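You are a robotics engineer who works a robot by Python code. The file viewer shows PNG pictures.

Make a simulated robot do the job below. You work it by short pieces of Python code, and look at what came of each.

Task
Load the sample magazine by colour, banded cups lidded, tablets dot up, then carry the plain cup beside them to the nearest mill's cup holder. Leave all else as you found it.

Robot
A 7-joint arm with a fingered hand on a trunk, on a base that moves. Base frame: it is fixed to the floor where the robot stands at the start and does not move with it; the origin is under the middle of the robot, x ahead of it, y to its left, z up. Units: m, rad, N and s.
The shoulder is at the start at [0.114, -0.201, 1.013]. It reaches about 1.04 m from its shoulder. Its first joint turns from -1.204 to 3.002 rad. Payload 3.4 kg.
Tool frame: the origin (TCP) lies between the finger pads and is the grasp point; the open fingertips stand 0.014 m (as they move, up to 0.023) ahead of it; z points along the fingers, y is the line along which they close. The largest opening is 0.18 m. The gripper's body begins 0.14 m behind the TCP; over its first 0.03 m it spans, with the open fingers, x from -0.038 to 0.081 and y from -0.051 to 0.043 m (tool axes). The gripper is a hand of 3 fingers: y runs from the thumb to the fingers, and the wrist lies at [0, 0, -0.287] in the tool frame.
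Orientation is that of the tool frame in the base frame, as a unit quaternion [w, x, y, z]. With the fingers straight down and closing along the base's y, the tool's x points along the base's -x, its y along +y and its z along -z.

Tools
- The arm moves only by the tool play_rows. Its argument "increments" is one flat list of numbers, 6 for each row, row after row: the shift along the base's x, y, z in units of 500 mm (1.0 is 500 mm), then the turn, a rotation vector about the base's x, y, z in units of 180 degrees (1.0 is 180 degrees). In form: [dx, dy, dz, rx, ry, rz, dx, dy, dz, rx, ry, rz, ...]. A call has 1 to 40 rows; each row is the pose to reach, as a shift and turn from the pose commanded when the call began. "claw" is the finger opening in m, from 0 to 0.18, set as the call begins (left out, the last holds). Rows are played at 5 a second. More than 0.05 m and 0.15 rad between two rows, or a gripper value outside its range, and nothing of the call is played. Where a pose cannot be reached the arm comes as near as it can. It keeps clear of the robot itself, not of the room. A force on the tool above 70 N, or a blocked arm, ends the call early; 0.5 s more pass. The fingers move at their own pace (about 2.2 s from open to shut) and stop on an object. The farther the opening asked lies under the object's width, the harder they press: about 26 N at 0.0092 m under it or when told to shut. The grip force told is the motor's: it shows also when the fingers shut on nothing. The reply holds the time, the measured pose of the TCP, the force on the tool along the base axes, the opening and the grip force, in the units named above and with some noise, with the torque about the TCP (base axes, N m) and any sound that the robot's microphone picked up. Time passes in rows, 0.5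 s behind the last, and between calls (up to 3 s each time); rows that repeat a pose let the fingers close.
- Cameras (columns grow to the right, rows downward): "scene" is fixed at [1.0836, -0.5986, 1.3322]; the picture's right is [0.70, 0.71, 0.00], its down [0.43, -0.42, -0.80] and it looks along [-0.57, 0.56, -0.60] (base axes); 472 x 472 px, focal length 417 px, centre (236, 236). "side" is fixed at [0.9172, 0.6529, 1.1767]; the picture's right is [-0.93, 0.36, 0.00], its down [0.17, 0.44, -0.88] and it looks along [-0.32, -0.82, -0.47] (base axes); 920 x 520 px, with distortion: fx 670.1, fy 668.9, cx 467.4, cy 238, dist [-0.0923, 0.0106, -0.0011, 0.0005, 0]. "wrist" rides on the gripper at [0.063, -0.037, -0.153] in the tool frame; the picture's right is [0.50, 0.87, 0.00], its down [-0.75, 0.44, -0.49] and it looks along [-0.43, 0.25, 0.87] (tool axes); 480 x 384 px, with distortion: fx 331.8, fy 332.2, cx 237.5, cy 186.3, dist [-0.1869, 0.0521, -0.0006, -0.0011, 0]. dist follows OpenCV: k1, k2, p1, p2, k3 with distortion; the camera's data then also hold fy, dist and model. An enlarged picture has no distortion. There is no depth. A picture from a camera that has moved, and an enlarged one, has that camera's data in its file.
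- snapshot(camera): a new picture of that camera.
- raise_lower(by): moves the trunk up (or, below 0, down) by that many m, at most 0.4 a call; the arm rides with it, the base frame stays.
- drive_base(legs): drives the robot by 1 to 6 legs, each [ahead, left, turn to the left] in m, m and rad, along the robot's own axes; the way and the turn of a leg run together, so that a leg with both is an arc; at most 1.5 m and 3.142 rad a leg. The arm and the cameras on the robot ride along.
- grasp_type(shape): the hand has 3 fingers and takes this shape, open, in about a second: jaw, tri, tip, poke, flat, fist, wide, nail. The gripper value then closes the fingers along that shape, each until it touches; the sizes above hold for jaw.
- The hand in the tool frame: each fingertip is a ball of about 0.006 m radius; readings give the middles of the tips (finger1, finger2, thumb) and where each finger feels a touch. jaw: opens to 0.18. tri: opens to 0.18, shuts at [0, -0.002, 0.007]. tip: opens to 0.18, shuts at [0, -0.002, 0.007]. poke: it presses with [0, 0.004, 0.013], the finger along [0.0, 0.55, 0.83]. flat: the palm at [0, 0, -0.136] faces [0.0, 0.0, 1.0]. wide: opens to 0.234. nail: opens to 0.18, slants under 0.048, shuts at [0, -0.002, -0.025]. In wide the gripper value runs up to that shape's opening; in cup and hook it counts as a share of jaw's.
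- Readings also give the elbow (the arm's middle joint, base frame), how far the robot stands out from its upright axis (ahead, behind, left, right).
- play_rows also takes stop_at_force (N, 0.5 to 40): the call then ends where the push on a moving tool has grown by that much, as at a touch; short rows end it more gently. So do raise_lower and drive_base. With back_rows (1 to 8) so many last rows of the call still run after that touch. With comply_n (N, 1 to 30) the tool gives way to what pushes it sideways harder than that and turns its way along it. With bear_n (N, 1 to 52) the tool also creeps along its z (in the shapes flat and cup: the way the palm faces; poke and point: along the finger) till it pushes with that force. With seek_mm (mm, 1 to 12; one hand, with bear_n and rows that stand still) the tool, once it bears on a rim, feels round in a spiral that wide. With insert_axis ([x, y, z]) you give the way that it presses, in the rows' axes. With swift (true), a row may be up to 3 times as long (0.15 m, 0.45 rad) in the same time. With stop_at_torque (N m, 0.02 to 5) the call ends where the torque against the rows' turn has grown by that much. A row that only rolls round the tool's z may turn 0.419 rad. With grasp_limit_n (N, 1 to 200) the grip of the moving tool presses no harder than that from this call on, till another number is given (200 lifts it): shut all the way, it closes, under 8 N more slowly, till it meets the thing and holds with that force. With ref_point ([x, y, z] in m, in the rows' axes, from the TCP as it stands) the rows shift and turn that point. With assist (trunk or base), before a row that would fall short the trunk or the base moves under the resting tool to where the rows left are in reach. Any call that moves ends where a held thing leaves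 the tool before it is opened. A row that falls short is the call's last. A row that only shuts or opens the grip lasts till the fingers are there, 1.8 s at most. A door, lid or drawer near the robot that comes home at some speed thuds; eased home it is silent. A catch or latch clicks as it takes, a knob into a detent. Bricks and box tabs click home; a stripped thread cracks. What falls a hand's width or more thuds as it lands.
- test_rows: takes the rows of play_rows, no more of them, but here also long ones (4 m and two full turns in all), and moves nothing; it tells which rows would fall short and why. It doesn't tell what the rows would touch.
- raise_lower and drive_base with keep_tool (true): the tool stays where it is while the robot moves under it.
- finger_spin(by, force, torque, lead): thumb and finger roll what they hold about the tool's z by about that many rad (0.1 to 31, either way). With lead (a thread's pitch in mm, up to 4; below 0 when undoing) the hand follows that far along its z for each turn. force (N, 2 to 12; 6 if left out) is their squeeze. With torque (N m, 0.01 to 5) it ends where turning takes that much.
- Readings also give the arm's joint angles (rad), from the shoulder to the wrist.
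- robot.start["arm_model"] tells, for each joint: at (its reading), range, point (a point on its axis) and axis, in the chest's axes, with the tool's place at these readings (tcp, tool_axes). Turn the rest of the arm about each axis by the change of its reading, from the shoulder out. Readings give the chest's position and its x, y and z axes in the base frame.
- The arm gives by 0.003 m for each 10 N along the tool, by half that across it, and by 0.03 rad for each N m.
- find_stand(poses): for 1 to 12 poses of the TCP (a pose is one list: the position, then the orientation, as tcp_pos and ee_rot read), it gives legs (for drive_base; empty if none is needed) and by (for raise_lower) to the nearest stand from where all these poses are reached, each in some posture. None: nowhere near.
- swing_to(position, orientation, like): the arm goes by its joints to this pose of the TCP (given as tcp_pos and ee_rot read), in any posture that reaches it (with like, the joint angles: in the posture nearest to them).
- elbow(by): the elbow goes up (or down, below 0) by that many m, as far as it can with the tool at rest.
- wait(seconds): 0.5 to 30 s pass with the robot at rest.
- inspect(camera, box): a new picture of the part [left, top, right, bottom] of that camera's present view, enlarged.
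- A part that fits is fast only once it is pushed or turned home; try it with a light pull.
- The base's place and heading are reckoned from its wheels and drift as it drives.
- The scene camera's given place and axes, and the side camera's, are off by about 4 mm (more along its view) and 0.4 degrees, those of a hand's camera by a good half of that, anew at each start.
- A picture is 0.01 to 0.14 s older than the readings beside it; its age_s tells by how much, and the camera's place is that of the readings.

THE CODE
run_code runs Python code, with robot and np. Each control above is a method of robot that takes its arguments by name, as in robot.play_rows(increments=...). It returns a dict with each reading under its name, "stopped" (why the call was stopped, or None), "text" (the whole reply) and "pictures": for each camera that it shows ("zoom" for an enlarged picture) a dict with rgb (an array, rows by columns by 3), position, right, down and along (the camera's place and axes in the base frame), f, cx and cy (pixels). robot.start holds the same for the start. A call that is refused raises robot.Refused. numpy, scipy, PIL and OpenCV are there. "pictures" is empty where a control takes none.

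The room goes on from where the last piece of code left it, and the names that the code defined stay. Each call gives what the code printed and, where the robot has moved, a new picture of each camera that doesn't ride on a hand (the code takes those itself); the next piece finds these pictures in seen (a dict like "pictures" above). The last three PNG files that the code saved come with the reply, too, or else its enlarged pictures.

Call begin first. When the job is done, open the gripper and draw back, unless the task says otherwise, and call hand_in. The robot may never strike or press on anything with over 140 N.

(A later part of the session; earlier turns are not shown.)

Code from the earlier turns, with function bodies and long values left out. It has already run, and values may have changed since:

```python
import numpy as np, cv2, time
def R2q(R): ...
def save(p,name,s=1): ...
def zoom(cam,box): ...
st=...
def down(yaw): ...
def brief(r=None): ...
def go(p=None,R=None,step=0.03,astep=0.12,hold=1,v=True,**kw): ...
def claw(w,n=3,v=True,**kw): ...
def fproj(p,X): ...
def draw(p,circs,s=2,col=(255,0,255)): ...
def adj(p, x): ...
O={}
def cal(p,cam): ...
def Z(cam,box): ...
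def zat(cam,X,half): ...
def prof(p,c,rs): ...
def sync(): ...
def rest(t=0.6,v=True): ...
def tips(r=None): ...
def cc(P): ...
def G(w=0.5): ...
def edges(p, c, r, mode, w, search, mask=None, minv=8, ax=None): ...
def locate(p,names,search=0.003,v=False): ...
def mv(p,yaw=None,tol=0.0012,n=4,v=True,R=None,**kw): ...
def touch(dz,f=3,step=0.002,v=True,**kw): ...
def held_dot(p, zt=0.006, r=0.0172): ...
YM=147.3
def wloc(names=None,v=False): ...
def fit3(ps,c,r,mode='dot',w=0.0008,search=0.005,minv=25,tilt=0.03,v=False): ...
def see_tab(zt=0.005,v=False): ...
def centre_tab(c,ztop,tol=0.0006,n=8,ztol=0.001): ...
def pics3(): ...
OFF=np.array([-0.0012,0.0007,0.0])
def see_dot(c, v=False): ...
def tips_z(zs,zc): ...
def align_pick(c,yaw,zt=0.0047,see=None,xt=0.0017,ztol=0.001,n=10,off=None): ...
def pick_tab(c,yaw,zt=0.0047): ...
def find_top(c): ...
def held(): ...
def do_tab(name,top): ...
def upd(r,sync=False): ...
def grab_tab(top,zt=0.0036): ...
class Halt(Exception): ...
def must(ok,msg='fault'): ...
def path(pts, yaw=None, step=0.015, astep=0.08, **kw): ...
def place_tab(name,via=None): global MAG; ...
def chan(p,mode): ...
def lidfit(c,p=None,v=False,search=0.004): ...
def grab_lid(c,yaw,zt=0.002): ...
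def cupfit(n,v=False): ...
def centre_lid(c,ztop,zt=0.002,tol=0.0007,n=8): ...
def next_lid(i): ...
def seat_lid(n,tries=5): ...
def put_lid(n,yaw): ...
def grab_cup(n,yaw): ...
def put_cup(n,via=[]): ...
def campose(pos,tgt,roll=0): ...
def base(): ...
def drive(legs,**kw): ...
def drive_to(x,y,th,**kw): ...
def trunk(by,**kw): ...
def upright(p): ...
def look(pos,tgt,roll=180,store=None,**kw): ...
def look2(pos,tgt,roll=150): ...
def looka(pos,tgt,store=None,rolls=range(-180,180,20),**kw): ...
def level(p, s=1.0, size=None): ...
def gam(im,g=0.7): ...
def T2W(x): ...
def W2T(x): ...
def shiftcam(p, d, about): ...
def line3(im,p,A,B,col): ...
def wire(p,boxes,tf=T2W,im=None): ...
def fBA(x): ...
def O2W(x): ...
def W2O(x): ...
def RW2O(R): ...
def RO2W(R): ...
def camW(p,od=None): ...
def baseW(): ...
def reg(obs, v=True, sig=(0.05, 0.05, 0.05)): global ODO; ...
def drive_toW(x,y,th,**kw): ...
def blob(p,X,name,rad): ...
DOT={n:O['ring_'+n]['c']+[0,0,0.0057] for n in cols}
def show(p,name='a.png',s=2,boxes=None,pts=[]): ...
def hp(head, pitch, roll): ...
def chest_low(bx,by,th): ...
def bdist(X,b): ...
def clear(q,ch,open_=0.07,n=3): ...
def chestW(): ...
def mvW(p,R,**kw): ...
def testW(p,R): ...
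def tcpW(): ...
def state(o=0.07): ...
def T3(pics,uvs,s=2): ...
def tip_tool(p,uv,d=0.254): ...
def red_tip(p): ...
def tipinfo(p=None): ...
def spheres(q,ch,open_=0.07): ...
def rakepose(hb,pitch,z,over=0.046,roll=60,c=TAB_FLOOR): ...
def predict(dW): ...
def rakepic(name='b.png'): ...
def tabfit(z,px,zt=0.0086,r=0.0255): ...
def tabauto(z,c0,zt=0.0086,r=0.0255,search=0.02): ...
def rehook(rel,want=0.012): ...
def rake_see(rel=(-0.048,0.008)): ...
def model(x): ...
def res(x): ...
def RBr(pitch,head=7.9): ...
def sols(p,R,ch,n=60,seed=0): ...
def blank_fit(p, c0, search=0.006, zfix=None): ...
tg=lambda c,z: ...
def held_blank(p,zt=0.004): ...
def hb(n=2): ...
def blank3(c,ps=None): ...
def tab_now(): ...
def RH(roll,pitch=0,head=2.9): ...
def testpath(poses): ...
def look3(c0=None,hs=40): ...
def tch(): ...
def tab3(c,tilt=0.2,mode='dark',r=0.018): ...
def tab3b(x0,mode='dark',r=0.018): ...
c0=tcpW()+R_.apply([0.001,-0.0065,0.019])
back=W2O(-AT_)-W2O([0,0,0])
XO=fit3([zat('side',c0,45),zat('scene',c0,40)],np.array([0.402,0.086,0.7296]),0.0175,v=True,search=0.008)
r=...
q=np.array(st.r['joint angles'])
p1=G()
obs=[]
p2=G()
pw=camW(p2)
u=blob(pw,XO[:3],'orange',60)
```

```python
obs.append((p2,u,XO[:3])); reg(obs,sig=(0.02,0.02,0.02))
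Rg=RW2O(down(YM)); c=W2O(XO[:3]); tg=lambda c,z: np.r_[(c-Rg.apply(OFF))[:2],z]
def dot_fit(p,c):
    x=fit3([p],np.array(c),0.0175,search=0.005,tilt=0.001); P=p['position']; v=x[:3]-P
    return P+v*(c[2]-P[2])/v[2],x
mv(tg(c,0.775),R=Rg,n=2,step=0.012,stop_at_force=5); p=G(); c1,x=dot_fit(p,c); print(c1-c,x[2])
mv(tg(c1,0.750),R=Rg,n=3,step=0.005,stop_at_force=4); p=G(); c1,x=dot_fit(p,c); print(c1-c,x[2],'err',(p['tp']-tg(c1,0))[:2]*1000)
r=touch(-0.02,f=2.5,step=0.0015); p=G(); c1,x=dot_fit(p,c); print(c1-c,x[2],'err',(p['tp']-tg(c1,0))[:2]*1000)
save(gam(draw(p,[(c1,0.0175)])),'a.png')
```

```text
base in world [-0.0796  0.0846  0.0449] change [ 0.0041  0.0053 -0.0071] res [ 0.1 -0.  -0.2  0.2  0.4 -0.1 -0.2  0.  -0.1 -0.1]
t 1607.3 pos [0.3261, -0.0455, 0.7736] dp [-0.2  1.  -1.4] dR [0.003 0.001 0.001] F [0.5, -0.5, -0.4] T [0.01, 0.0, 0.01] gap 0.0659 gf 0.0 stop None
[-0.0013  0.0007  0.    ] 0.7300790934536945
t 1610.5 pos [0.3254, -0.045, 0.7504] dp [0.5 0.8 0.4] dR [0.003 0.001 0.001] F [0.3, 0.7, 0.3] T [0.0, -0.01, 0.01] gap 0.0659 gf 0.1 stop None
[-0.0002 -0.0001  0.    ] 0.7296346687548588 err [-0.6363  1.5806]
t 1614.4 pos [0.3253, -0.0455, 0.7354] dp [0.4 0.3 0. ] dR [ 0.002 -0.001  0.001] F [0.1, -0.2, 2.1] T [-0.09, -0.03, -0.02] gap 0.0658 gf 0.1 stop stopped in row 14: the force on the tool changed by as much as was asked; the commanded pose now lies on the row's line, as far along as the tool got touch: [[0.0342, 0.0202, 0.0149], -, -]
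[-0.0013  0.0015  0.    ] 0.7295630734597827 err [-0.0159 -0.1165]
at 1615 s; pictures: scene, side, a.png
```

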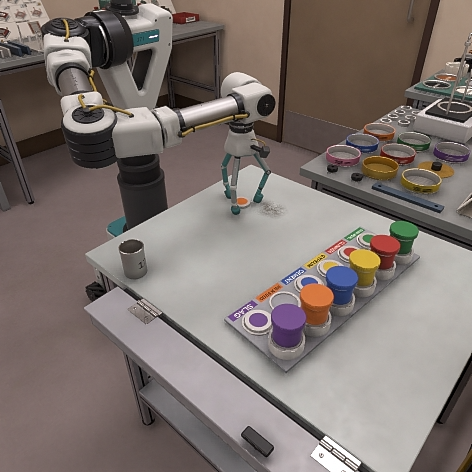

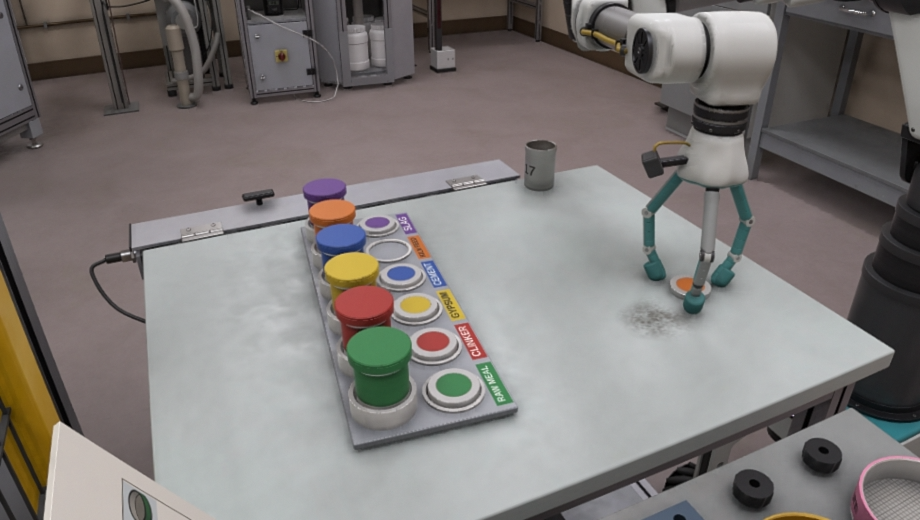

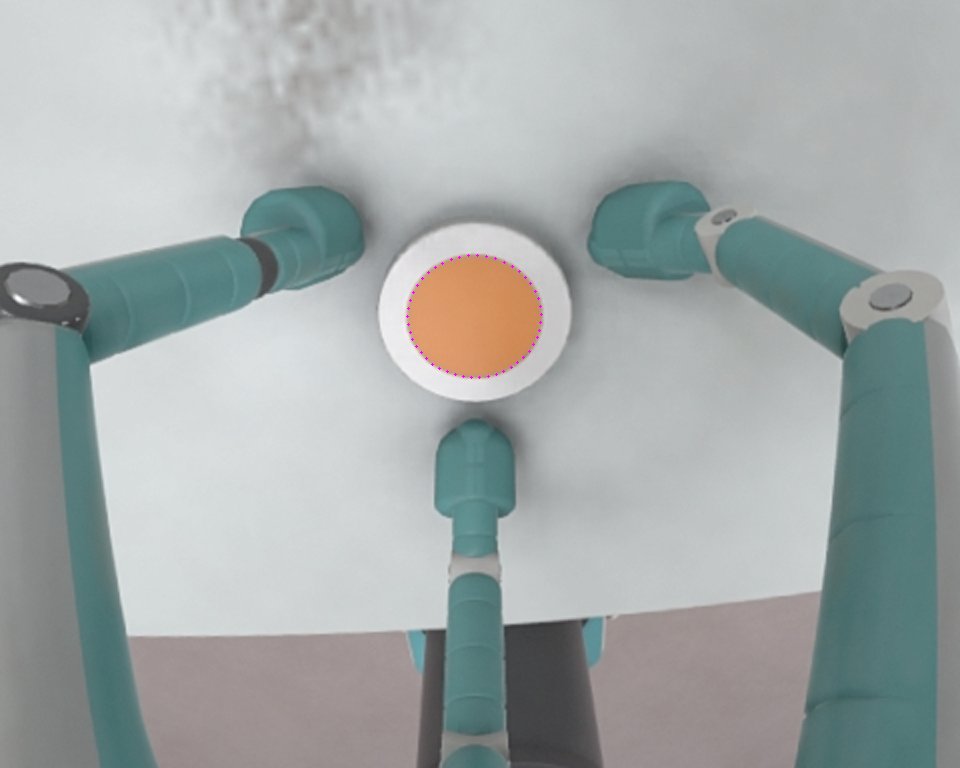

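```python
r=go(st.p+[0,0,-0.0015],hold=3)
claw(0.056,n=3,grasp_limit_n=9); claw(0.0,n=6)
r=go(st.p+[0,0,0.012],step=0.003,hold=3)
def tabW(zt=0.005):
    c0=tcpW()-[0,0,zt]; zs=zat('side',c0,45); zc=zat('scene',c0,40); st.pics=(zs,zc)
    return fit3([zs,zc],c0,0.0175,search=0.005)
x=tabW(); print(x,'below tcp',tcpW()-x[:3]); rest(3); p=G(); print(held_dot(p,0.005,0.0175)); x=tabW(); print(x,'below tcp',tcpW()-x[:3]); save(st.pics[0],'a.png')
```

```text
t 1615.8 pos [0.3252, -0.0444, 0.7342] dp [0.3 1.4 0.3] dR [-0.003 -0.001 -0.001] F [-0.9, -1.4, 4.8] T [-0.12, -0.01, 0.01] gap 0.0659 gf 0.1 stop None touch: [[0.035, 0.0197, 0.0132], [-0.0348, 0.0199, 0.0147], [-0.001, -0.0415, 0.0137]]
t 1617.0 pos [0.3263, -0.0443, 0.7344] dp [1.4 1.5 0.5] dR [ 0.002 -0.001  0.003] F [-1.0, 0.5, 4.0] T [0.0, -0.05, -0.01] gap 0.0546 gf 0.0 stop None touch: [[0.0279, 0.0165, 0.0138], [-0.028, 0.0159, 0.0128], [0.0, -0.033, 0.0139]]
t 1618.6 pos [0.3262, -0.0445, 0.7343] dp [1.3 1.3 0.4] dR [0.001 0.002 0.003] F [-0.1, 0.6, 2.2] T [-0.05, 0.03, 0.01] gap 0.05 gf 9.1 stop None touch: [[0.0227, 0.0135, 0.0078], [-0.0241, 0.0128, 0.0076], [0.0001, -0.0244, 0.0059]]
t 1620.6 pos [0.3256, -0.0445, 0.7445] dp [ 0.7  1.3 -1.4] dR [ 0.002 -0.001  0.003] F [-0.8, -1.0, -1.2] T [-0.02, -0.02, 0.01] gap 0.05 gf 9.3 stop None touch: [[0.0219, 0.0129, 0.0059], [-0.0228, 0.0131, 0.0061], [-0.0002, -0.0243, 0.0063]]
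[ 0.4028  0.0895  0.7396 -0.0058  0.0008  0.0175] below tcp [0.0004 0.0019 0.0049]
t 1623.6 pos [0.3256, -0.0445, 0.7444] dp [ 0.7  1.3 -1.5] dR [ 0.002 -0.001  0.003] F [0.3, 0.1, -1.8] T [0.0, -0.03, 0.01] gap 0.05 gf 9.6 stop None touch: [[0.0225, 0.0128, 0.0054], [-0.0231, 0.0128, 0.0058], [0.0, -0.0251, 0.0055]]
[ 0.0003  0.0015  0.005   0.0043 -0.0058]
[ 0.4028  0.0894  0.7395 -0.0062  0.0011  0.0175] below tcp [0.0005 0.002  0.0049]
at 1624 s; pictures: scene, side, a.png
```

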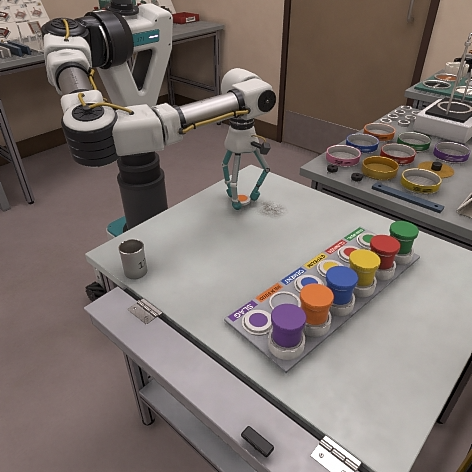

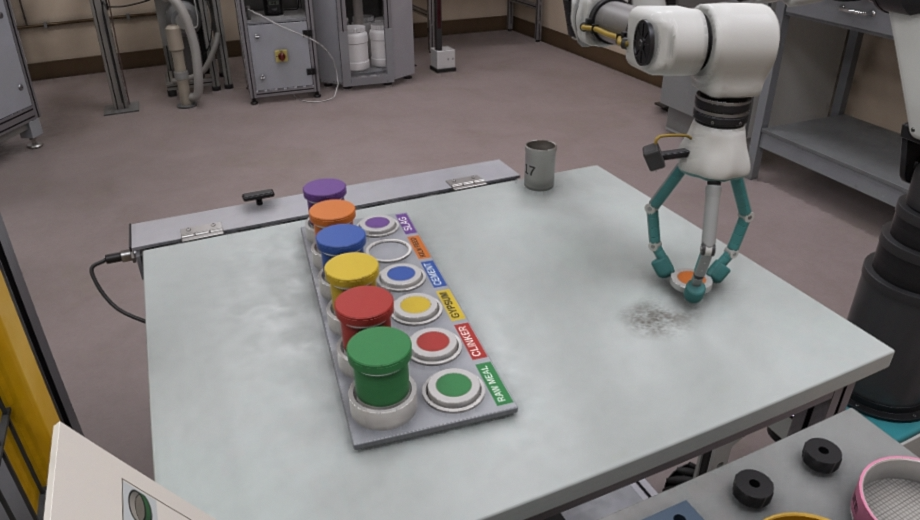

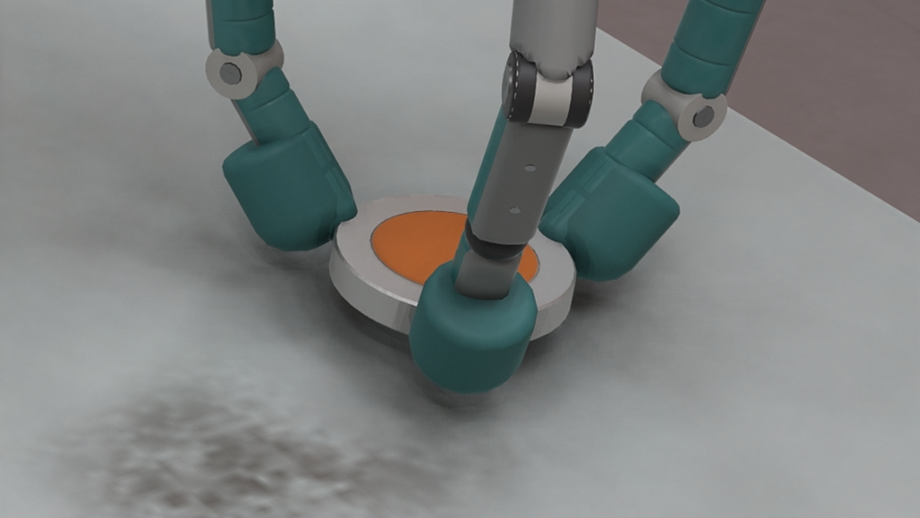

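```python
r=touch(-0.012,f=2.0,step=0.0015); claw(0.060,n=4)
for i in range(4):
    e=0.7349-st.r['tcp_pos'][2]
    if abs(e)<0.0004: break
    go(st.p+[0,0,0.7*e+0.0002*np.sign(e)],hold=3)
claw(0.0,n=8,grasp_limit_n=9)
r=go(st.p+[0,0,0.012],step=0.003,hold=3)
x=tabW(); print(x,'below tcp',tcpW()-x[:3],st.r['fingertips']); rest(3); x=tabW(); print(x,'below tcp',tcpW()-x[:3]); save(st.pics[0],'a.png')
```

```text
t 1626.6 pos [0.3259, -0.0455, 0.7339] dp [1.  0.3 0. ] dR [0.003 0.001 0.003] F [-0.2, -1.5, 0.5] T [0.0, 0.02, 0.01] gap 0.0502 gf 8.6 stop stopped in row 8: the force on the tool changed by as much as was asked; the commanded pose now lies on the row's line, as far along as the tool got touch: [[0.0226, 0.0131, 0.0069], [-0.0226, 0.0134, 0.0073], [-0.0001, -0.0246, 0.0065]]
t 1629.2 pos [0.3256, -0.0459, 0.7336] dp [ 0.7 -0.1 -0.3] dR [ 0.002 -0.001  0.003] F [-0.1, 0.1, 1.0] T [-0.03, 0.04, 0.02] gap 0.0589 gf 0.1 stop None
t 1630.1 pos [0.3256, -0.0459, 0.7336] dp [ 0.7 -0.1 -1.4] dR [ 0.002 -0.001  0.003] F [0.5, -0.3, 0.4] T [0.03, -0.04, 0.01] gap 0.0588 gf 0.0 stop None
t 1631.0 pos [0.3244, -0.0454, 0.7356] dp [-0.5  0.4 -0.5] dR [ 0.002 -0.001  0.003] F [-0.3, -0.1, -0.5] T [-0.01, 0.01, 0.02] gap 0.059 gf 0.1 stop None
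t 1631.9 pos [0.3245, -0.0454, 0.7356] dp [-0.4  0.4  0.2] dR [ 0.002 -0.001  0.003] F [-0.2, 0.3, -0.8] T [0.0, -0.01, -0.01] gap 0.059 gf 0.1 stop None
t 1632.8 pos [0.3248, -0.045, 0.7346] dp [-0.1  0.8 -0.1] dR [ 0.002 -0.001  0.003] F [0.5, -0.4, 3.2] T [-0.02, 0.02, -0.01] gap 0.0589 gf 0.1 stop None touch: [[0.0322, 0.0179, 0.016], [-0.0317, 0.0172, 0.0146], -]
t 1635.0 pos [0.3247, -0.0451, 0.7343] dp [-0.2  0.7 -0.4] dR [0.001 0.002 0.003] F [-0.5, 0.1, 2.2] T [-0.01, 0.02, -0.01] gap 0.0466 gf 8.9 stop None touch: [[0.0224, 0.0141, 0.0084], [-0.0243, 0.0135, 0.0078], [-0.0001, -0.023, 0.007]]
t 1636.9 pos [0.3251, -0.0461, 0.7453] dp [ 0.2 -0.3 -1.4] dR [ 0.002 -0.001  0.003] F [-1.3, -0.4, -0.5] T [0.02, 0.02, -0.02] gap 0.0465 gf 9.8 stop None touch: [[0.0222, 0.014, 0.0074], [-0.0221, 0.0138, 0.0068], [0.0001, -0.0227, 0.007]]
[ 0.4018  0.0866  0.7402 -0.0067  0.0017  0.0175] below tcp [0.0012 0.0032 0.0051] [[0.0254, 0.0143, 0.0065], [-0.0273, 0.0154, 0.0071], [0.0002, -0.0266, 0.0064]]
t 1639.9 pos [0.3251, -0.0461, 0.7452] dp [ 0.2 -0.3 -1.5] dR [ 0.002 -0.001  0.003] F [-0.5, 0.5, -0.9] T [-0.01, 0.02, 0.0] gap 0.0465 gf 9.5 stop None touch: [[0.0222, 0.0137, 0.0074], [-0.0234, 0.0135, 0.0069], [0.0004, -0.0232, 0.0073]]
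[ 0.4015  0.0867  0.7402 -0.0117 -0.0035  0.0175] below tcp [0.0015 0.0031 0.005 ]
at 1640 s; pictures: scene, side, a.png
```

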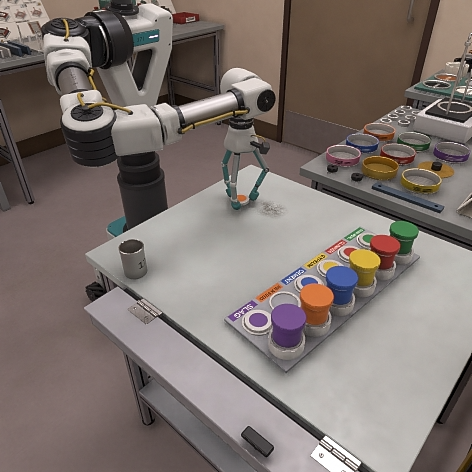

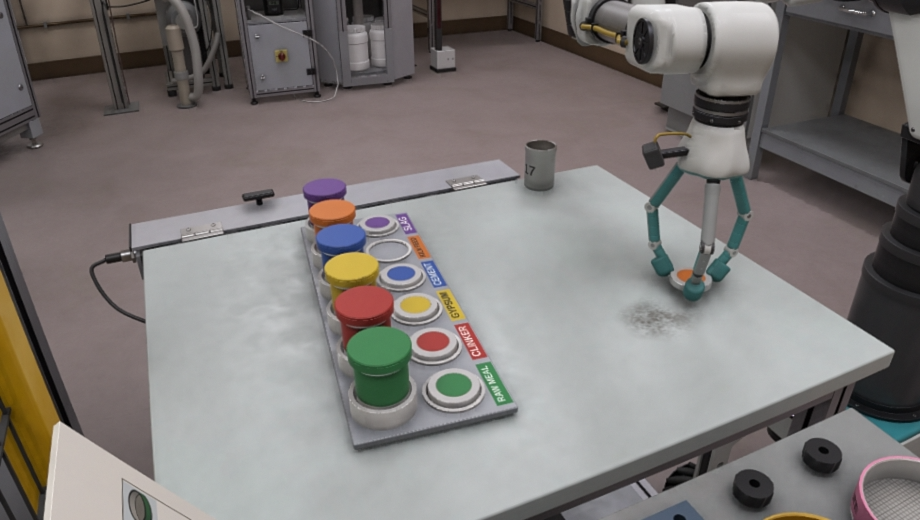

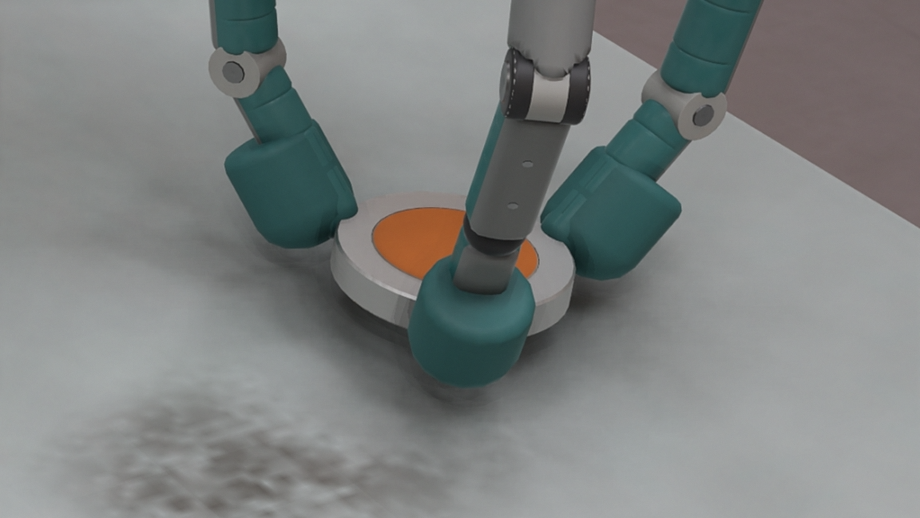

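```python
CR_=np.array(O['ring_orange']['c']); print(CR_)
off=tcpW()-x[:3]
r=go(W2O([0.62,CR_[1]+off[1],0.752]),Rg,step=0.012,stop_at_force=None) if False else go(W2O([0.62,CR_[1]+off[1],0.752]),Rg,step=0.012)
r=go(W2O([0.635,CR_[1]+off[1],0.762]),Rg,step=0.006,v=False)
mvW([0.715,CR_[1]+off[1],0.760],down(YM),n=2,step=0.006,stop_at_force=3)
x=tabW(); print(x,'below tcp',tcpW()-x[:3]); state(0.047); p=G(); save(gam(p['rgb']),'b.png',2); save(st.pics[0],'a.png')
```

```text
[ 0.7337 -0.1257  0.7353]
t 1646.1 pos [0.5038, -0.2913, 0.7504] dp [ 0.   0.2 -1.6] dR [ 0.002 -0.001  0.003] F [-0.1, 0.0, -1.3] T [0.02, 0.01, 0.01] gap 0.046 gf 9.5 stop None touch: [[0.0226, 0.0139, 0.0072], [-0.0225, 0.0141, 0.0073], [-0.0004, -0.0232, 0.0074]]
t 1653.1 pos [0.5971, -0.3068, 0.7591] dp [-0.4  0.5 -0.9] dR [-0.    -0.     0.003] F [-0.6, 1.2, -1.0] T [0.02, -0.02, -0.01] gap 0.0463 gf 8.6 stop None touch: [[0.0217, 0.0142, 0.0067], [-0.0232, 0.0139, 0.0067], [0.0001, -0.0231, 0.0065]]
[ 0.7133 -0.1254  0.7547 -0.0005 -0.0016  0.0175] below tcp [0.0012 0.0033 0.0044]
tcpW [ 0.7146 -0.1221  0.7591] q [ 1.65  0.42 -1.37  0.6  -1.76  1.57 -0.79] clear [(0.029, 'm_top', 'finger'), (0.055, 'm_apron', 'finger'), (0.412, 'm_legRL', 'finger')]
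at 1654 s; pictures: scene, side, b.png, a.png
```

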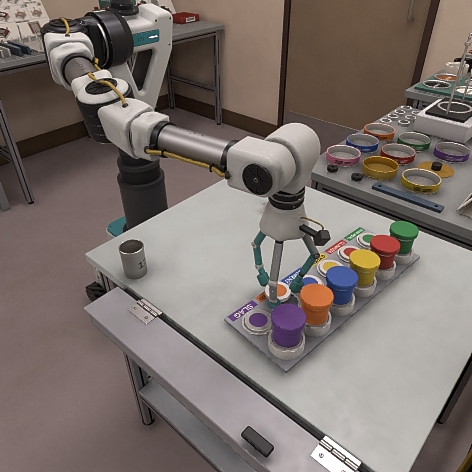

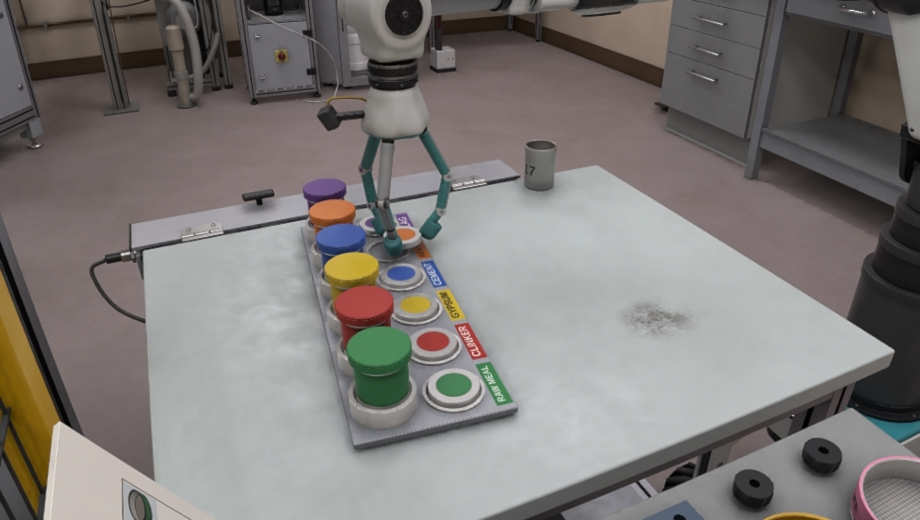

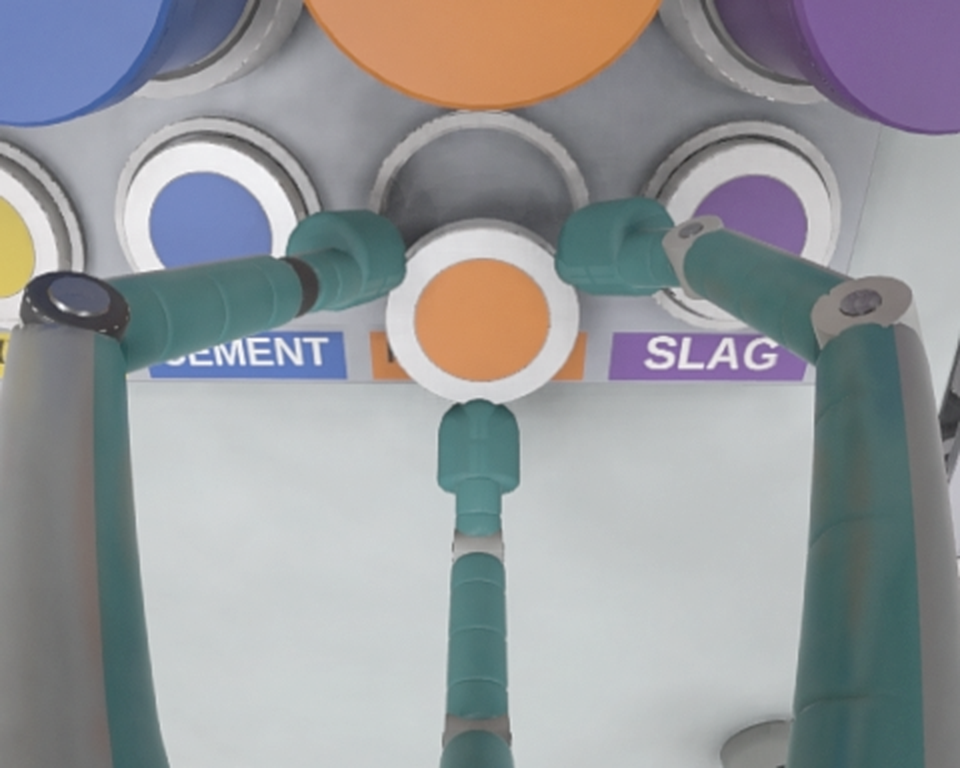

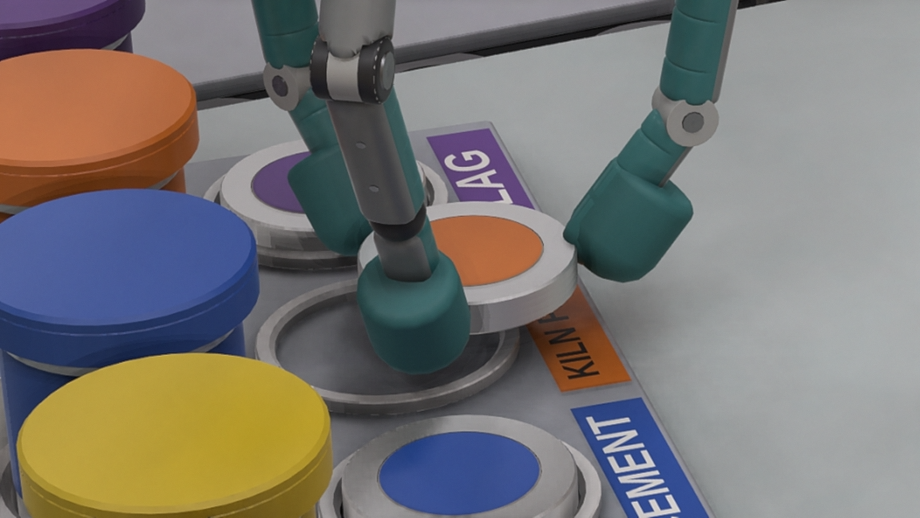

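```python
def tab_all():
    x=tabW(); p=G(); pw=camW(p); d=[]
    for k in ('blue','purple'):
        y=fit3([pw],np.array(DOT[k]),0.0175,search=0.004,tilt=0.001)
        if y is not None:
            v=y[:3]-pw['position']; d.append(pw['position']+v*(DOT[k][2]-pw['position'][2])/v[2]-DOT[k])
    y=fit3([pw],x[:3],0.0175,search=0.004,tilt=0.001); v=y[:3]-pw['position']; w=pw['position']+v*(x[2]-pw['position'][2])/v[2]-np.mean(d,0)
    print('room',((x[:3]-CR_)*1000).round(1),x[3:5].round(3),'wrist',((w-CR_)*1000).round(1)[:2],'F',st.r['force']); st.pw=p
    x[:2]=0.5*(x[:2]+w[:2]); return x
for i in range(7):
    e=np.r_[CR_[:2],0.748]-x[:3]
    if np.linalg.norm(e[:2])<0.0009 and abs(e[2])<0.0015: break
    k=0.9 if i==0 else 0.55
    r=go(W2O(O2W(st.p)+e*[k,k,0.5 if i==0 else 0.8]),step=0.004,stop_at_force=3,v=False)
    if r['stopped']: brief(r)
    x=tab_all()
if np.linalg.norm(e[:2])<0.0012:
    r=touch(-0.007,f=2.5,step=0.001); x=tab_all()
save(gam(st.pw['rgb']),'b.png',2); save(st.pics[0],'a.png')
```

```text
room [-1.5  0.1 16. ] [-0.002 -0.001] wrist [-1.1 -0. ] F [0.7, 0.3, 0.3]
room [-0.9  0.1 13.4] [-0.004  0.   ] wrist [-0.8  0.1] F [0.1, -0.7, -0.9]
t 1659.4 pos [0.6159, -0.31, 0.7484] dp [-0.3  0.7  0. ] dR [-0.003 -0.001 -0.007] F [-1.2, 0.3, -0.5] T [0.0, 0.01, 0.01] gap 0.0465 gf 8.9 stop stopped in row 7: the force on the tool changed by as much as was asked; the commanded pose now lies on the row's line, as far along as the tool got touch: [[0.0224, 0.0141, 0.0073], [-0.0237, 0.0143, 0.0073], [-0.0001, -0.0244, 0.0077]]
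room [-1.5  0.3  8.7] [-0.005 -0.002] wrist [-1.6  0.3] F [-0.7, 0.7, 0.0]
at 1660 s; pictures: scene, side, b.png, a.png
```

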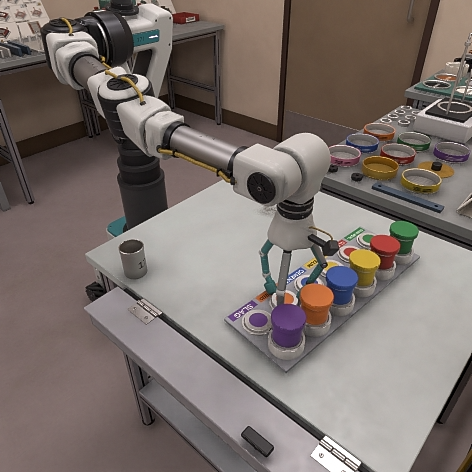

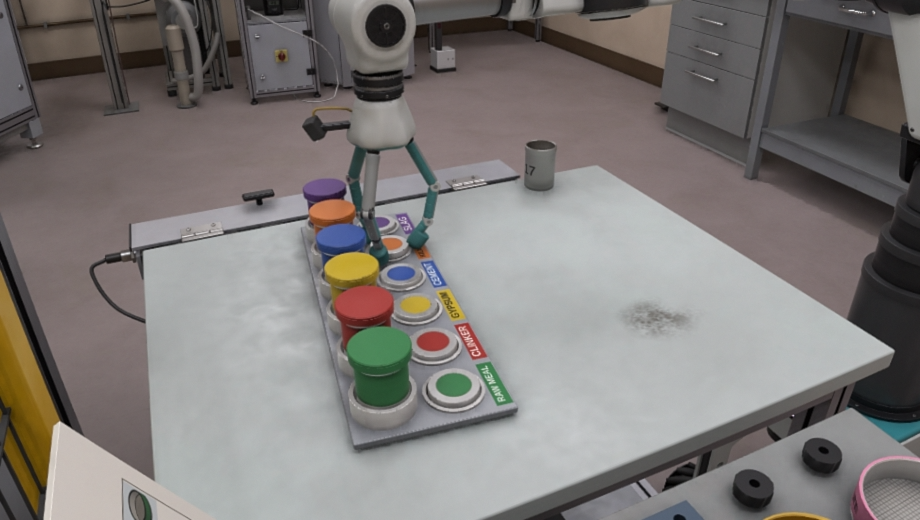

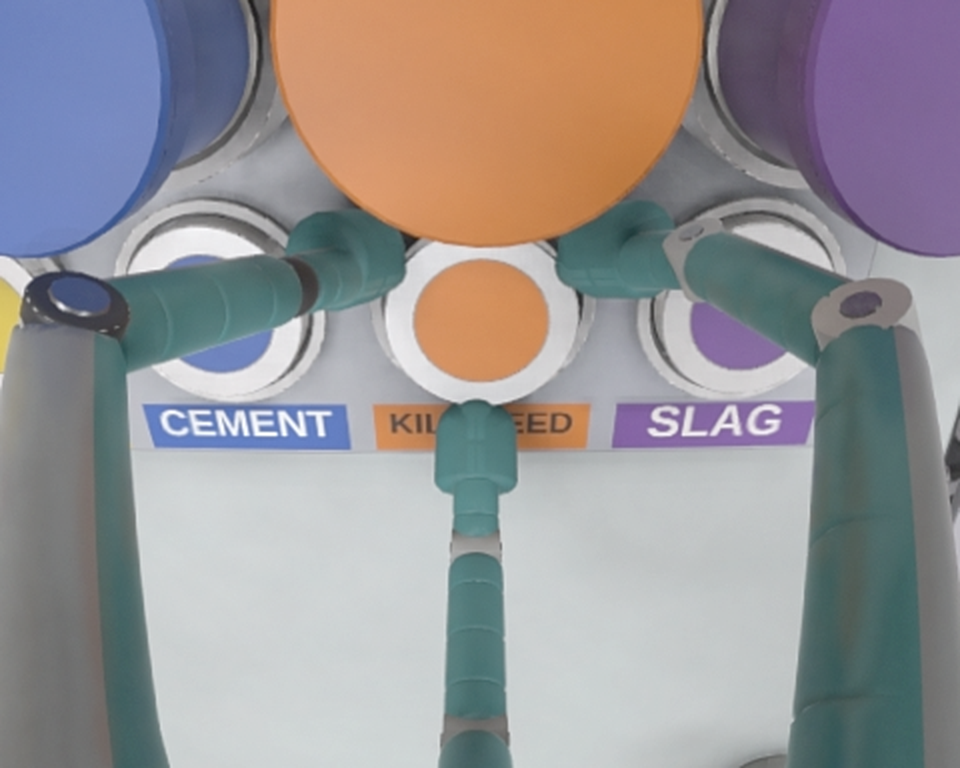

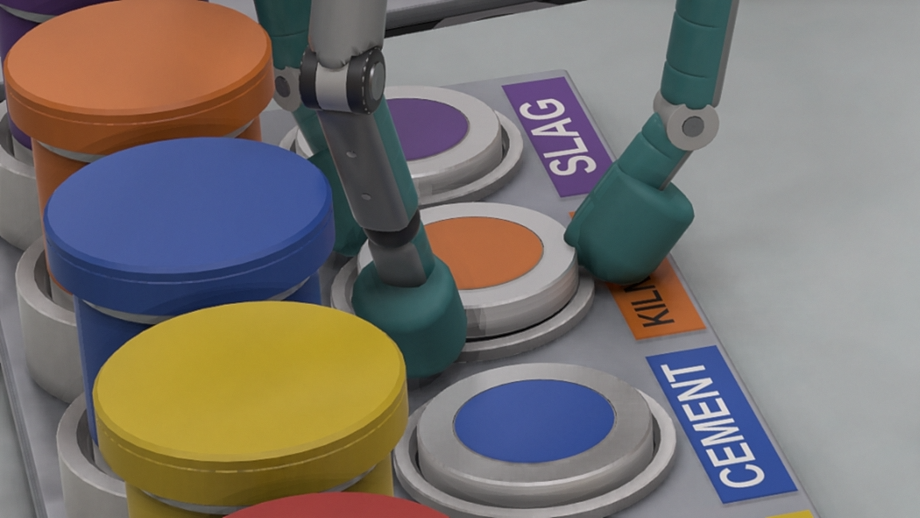

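```python
ok=False
for k in range(5):
    e=CR_-x[:3]
    go(W2O(O2W(st.p)+[0.8*e[0],0.8*e[1],0.002]),v=False,hold=2)
    r=touch(-0.005,f=2.5,step=0.001,v=False); x=tab_all(); e=x[:3]-CR_
    if np.linalg.norm(e[:2])<0.001 and e[2]<0.0105: ok=True; break
if ok:
    claw(0.056,n=4); x=tab_all()
save(gam(st.pw['rgb']),'b.png',2); save(st.pics[0],'a.png')
```

```text
room [1.2 0.3 8.8] [-0.001 -0.001] wrist [1.3 0.2] F [0.6, -0.1, 0.1]
room [0.7 0.  8.8] [-0.002  0.   ] wrist [ 0.6 -0.1] F [0.8, 0.3, 0.1]
t 1668.0 pos [0.6178, -0.3111, 0.7482] dp [ 1.5  0.1 -0.8] dR [-0.003 -0.001 -0.007] F [0.3, 0.1, 0.4] T [0.01, 0.03, 0.02] gap 0.0554 gf 0.1 stop None
room [ 0.9 -0.3  5.4] [-0.001 -0.001] wrist [ 0.8 -0.2] F [-0.1, 0.2, -1.0]
at 1668 s; pictures: scene, side, b.png, a.png
```

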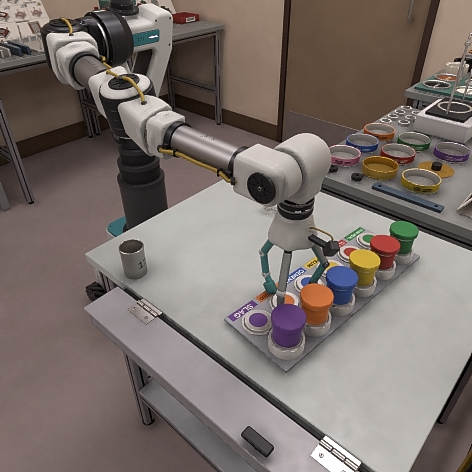

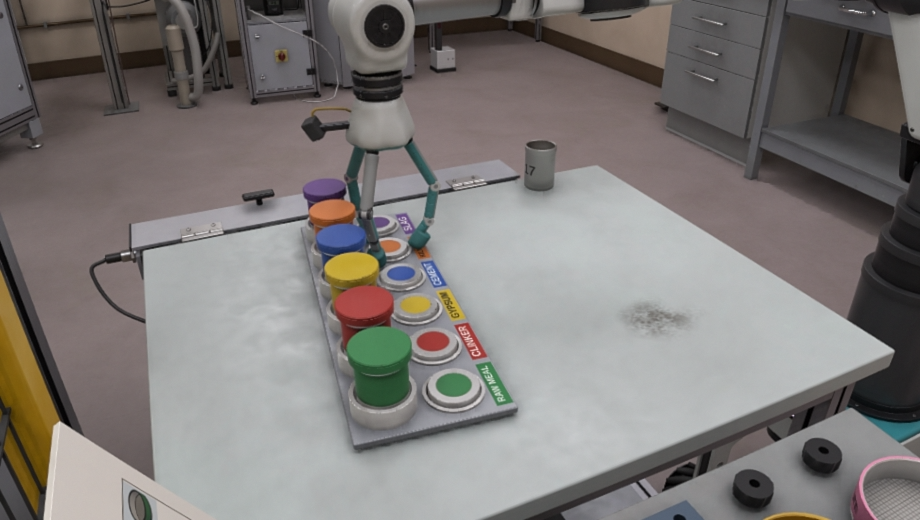

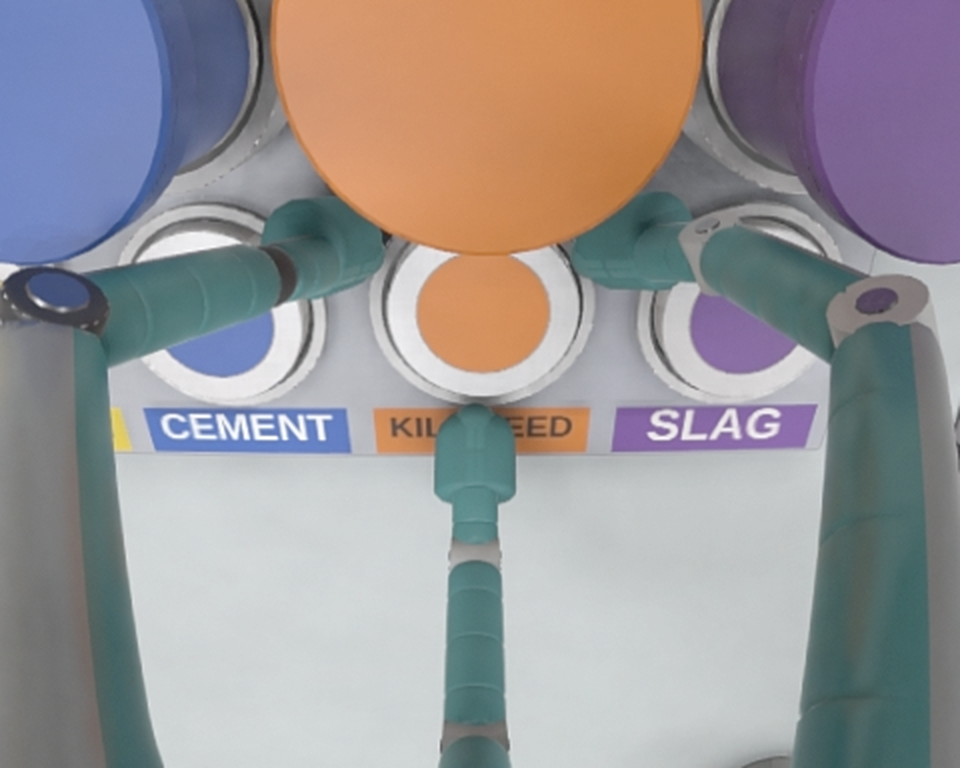

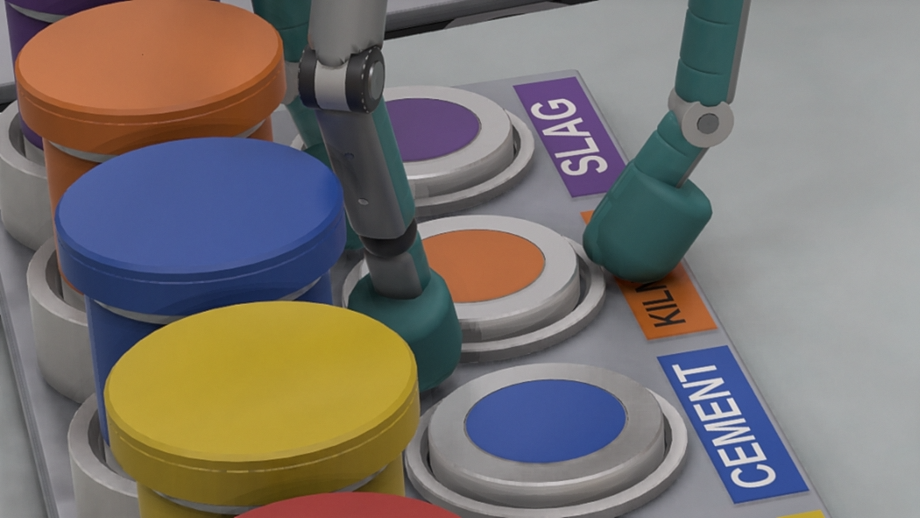

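```python
r=go(st.p+[0,0,0.018],step=0.004,stop_at_force=3,v=False)
t=O2W(st.p); r=go(W2O([0.66,t[1],0.785]),step=0.008,stop_at_force=3)
r=go(W2O([0.56,-0.12,0.88]),step=0.02,v=False)
for k in DOT:
    X=np.array(DOT[k]); x=fit3([zat('side',X,45),zat('scene',X,40)],X,0.0175); print(k,((x[:3]-O['ring_'+k]['c'])*1000).round(1),x[3:5].round(3))
zs=zoom('side',[270,170,560,460]); zc=zoom('scene',[215,200,430,380]); save(zs,'a.png'); save(zc,'b.png',2)
```

```text
t 1674.7 pos [0.5414, -0.2983, 0.7846] dp [-1.7  0.6 -0.4] dR [-0.003 -0.001 -0.007] F [0.2, -1.1, 0.8] T [-0.01, 0.03, -0.01] gap 0.0554 gf 0.0 stop None
green [-0.4 -0.8  5.7] [-0.003  0.014]
red [-0.1 -0.7  5.6] [-0.002  0.003]
yellow [ 0.1 -0.7  5.6] [-0.002  0.002]
blue [-0.1  0.   5.5] [-0.     0.006]
orange [ 0.9 -0.3  5.4] [-0.  0.]
purple [0.1 0.1 5.7] [-0.001  0.003]
at 1677 s; pictures: scene, side, a.png, b.png
```

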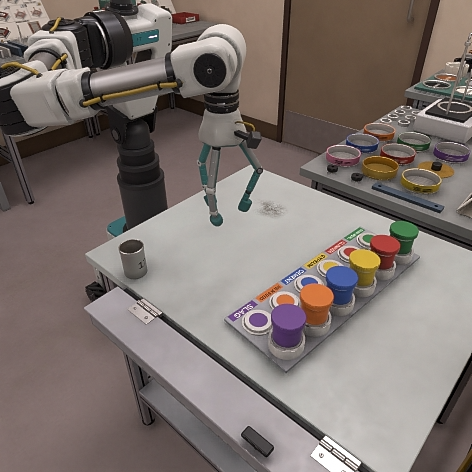

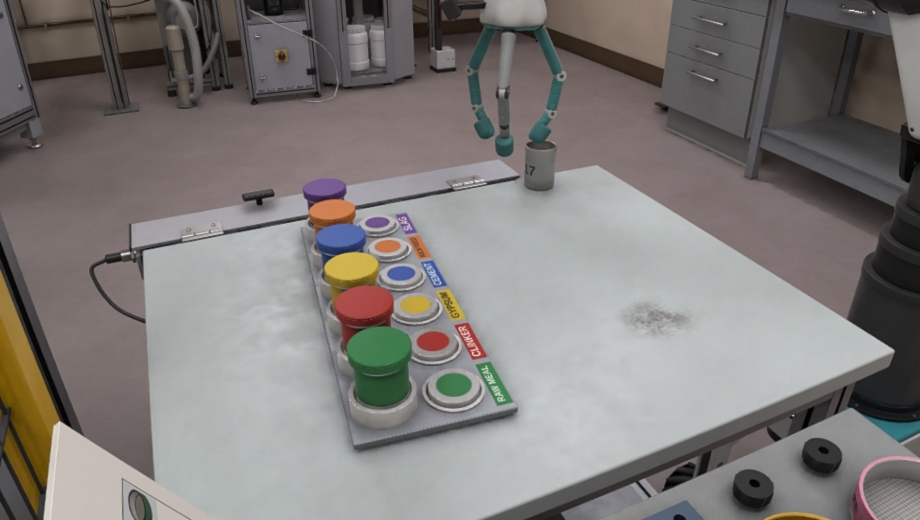

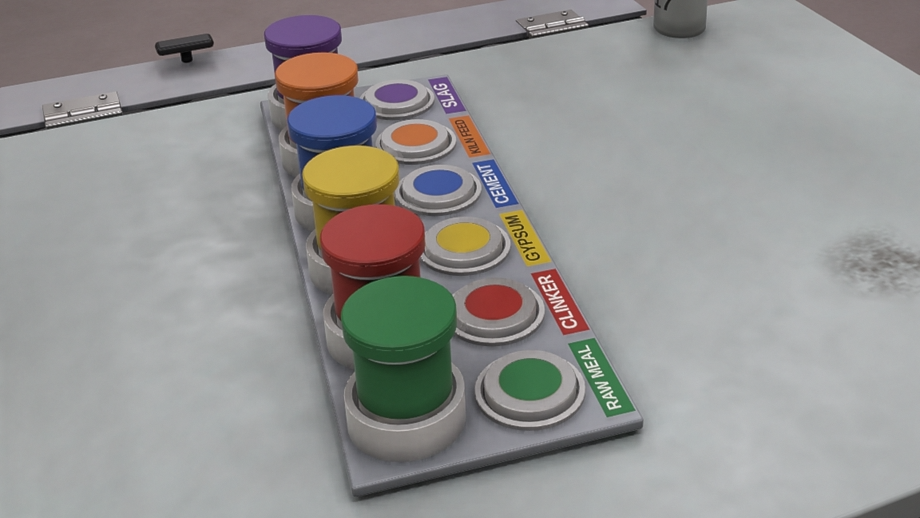

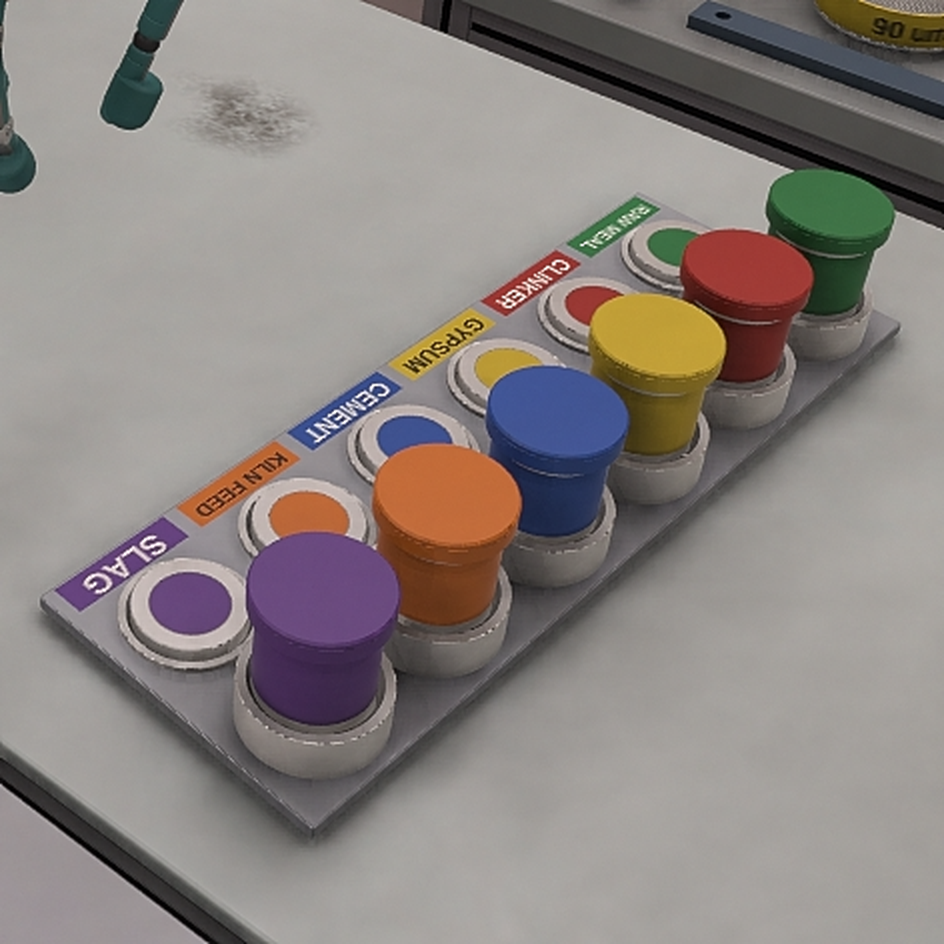

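```python
r=go(W2O([0.48,-0.12,0.95]),step=0.03,v=False,claw=0.12)
b=baseW(); drive_toW(-0.40,b[1],b[2]); drive_toW(-0.40,-0.85,0.0); print(baseW()); state(0.12)
b=baseW()
def camposeW(pos,tgt,roll=0):
    p,R=campose(np.array(pos,float),np.array(tgt,float),roll); return p,R
pW,RW=camposeW([b[0]+0.62,b[1]-0.15,1.10],[1.6,-0.8,0.75]); print(pW,RW.apply([0,0,1]),testW(pW,RW))
```

```text
base [-0.4726, 0.0833, -0.121] tcp [0.0507, -0.2118, 0.9472] None []
base [-0.6226, -0.8166, -0.157] tcp [-0.1117, -1.1371, 0.9485] None []
[-0.4035 -0.8275  0.0099]
tcpW [ 0.1536 -1.0586  0.9485] q [ 1.89  0.92 -1.38  1.67 -1.47  1.86 -0.18] clear [(0.696, 'm_top', 'finger'), (0.723, 'm_apron', 'finger'), (0.938, 'floor', 'finger')]
[ 0.3825 -0.9565  1.0686] [0.957  0.1235 0.2626] would fall short: row 1 (row 1: joint 5 at its end (1 is at the shoulder); short by 0.057 m and 0.384 rad; another posture of the arm reaches the last pose; with assist the robot looks for a place from which the rows are in reach)
at 1687 s; pictures: scene, side
```

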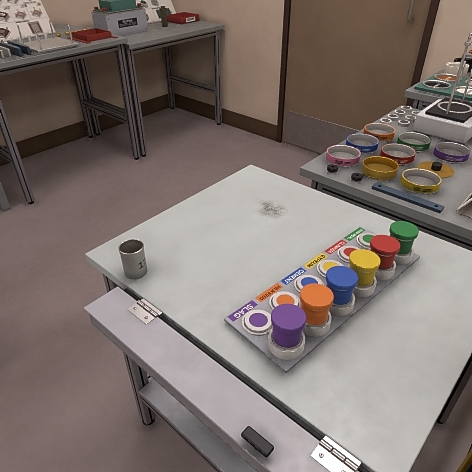

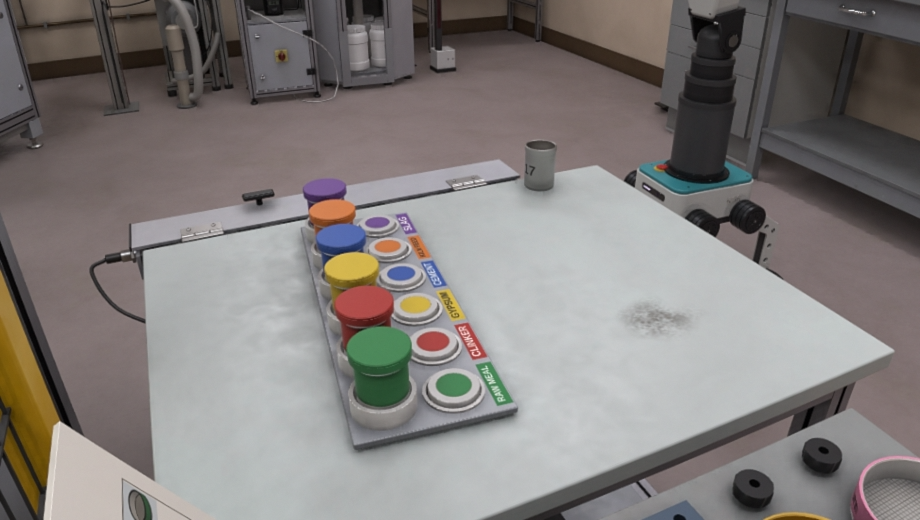

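```python
def swingW(p,R,like=None):
    kw=dict(like=[float(a) for a in like]) if like is not None else {}
    r=robot.swing_to(position=[float(a) for a in W2O(p)],orientation=R2q(RW2O(R)),**kw); upd(r,True); st.Rg=st.R
    print('swing',tcpW(),np.round(st.r['joint angles'],2),r['stopped']); return r
claw(0.18,n=2,v=False)
pW,RW=camposeW([b[0]+0.60,b[1]-0.15,1.05],[1.7,-0.9,0.75])
swingW(pW,RW,like=[1.3,1.0,-1.7,2.2,-1.0,-1.1,-1.4])
S=[]
def shot(name=None):
    p=camW(G()); S.append(p)
    if name: save(gam(p['rgb']),name,2)
    return p
shot('a.png')
for tg_,nm in (([1.6,-0.1,0.75],'b.png'),([1.7,-2.0,0.75],'c.png')):
    pW,RW=camposeW([b[0]+0.60,b[1]-0.15,1.05],tg_); mvW(pW,RW,n=1); shot(nm)
```

```text
Traceback (most recent call last):
  File "code159", line 7, in <module>
    swingW(pW,RW,like=[1.3,1.0,-1.7,2.2,-1.0,-1.1,-1.4])
    ~~~~~~^^^^^^^^^^^^^^^^^^^^^^^^^^^^^^^^^^^^^^^^^^^^^^
  File "code159", line 3, in swingW
    r=robot.swing_to(position=[float(a) for a in W2O(p)],orientation=R2q(RW2O(R)),**kw); upd(r,True); st.Rg=st.R
Refused: it found no way there; nothing moved
at 1689 s; pictures: scene, side
```

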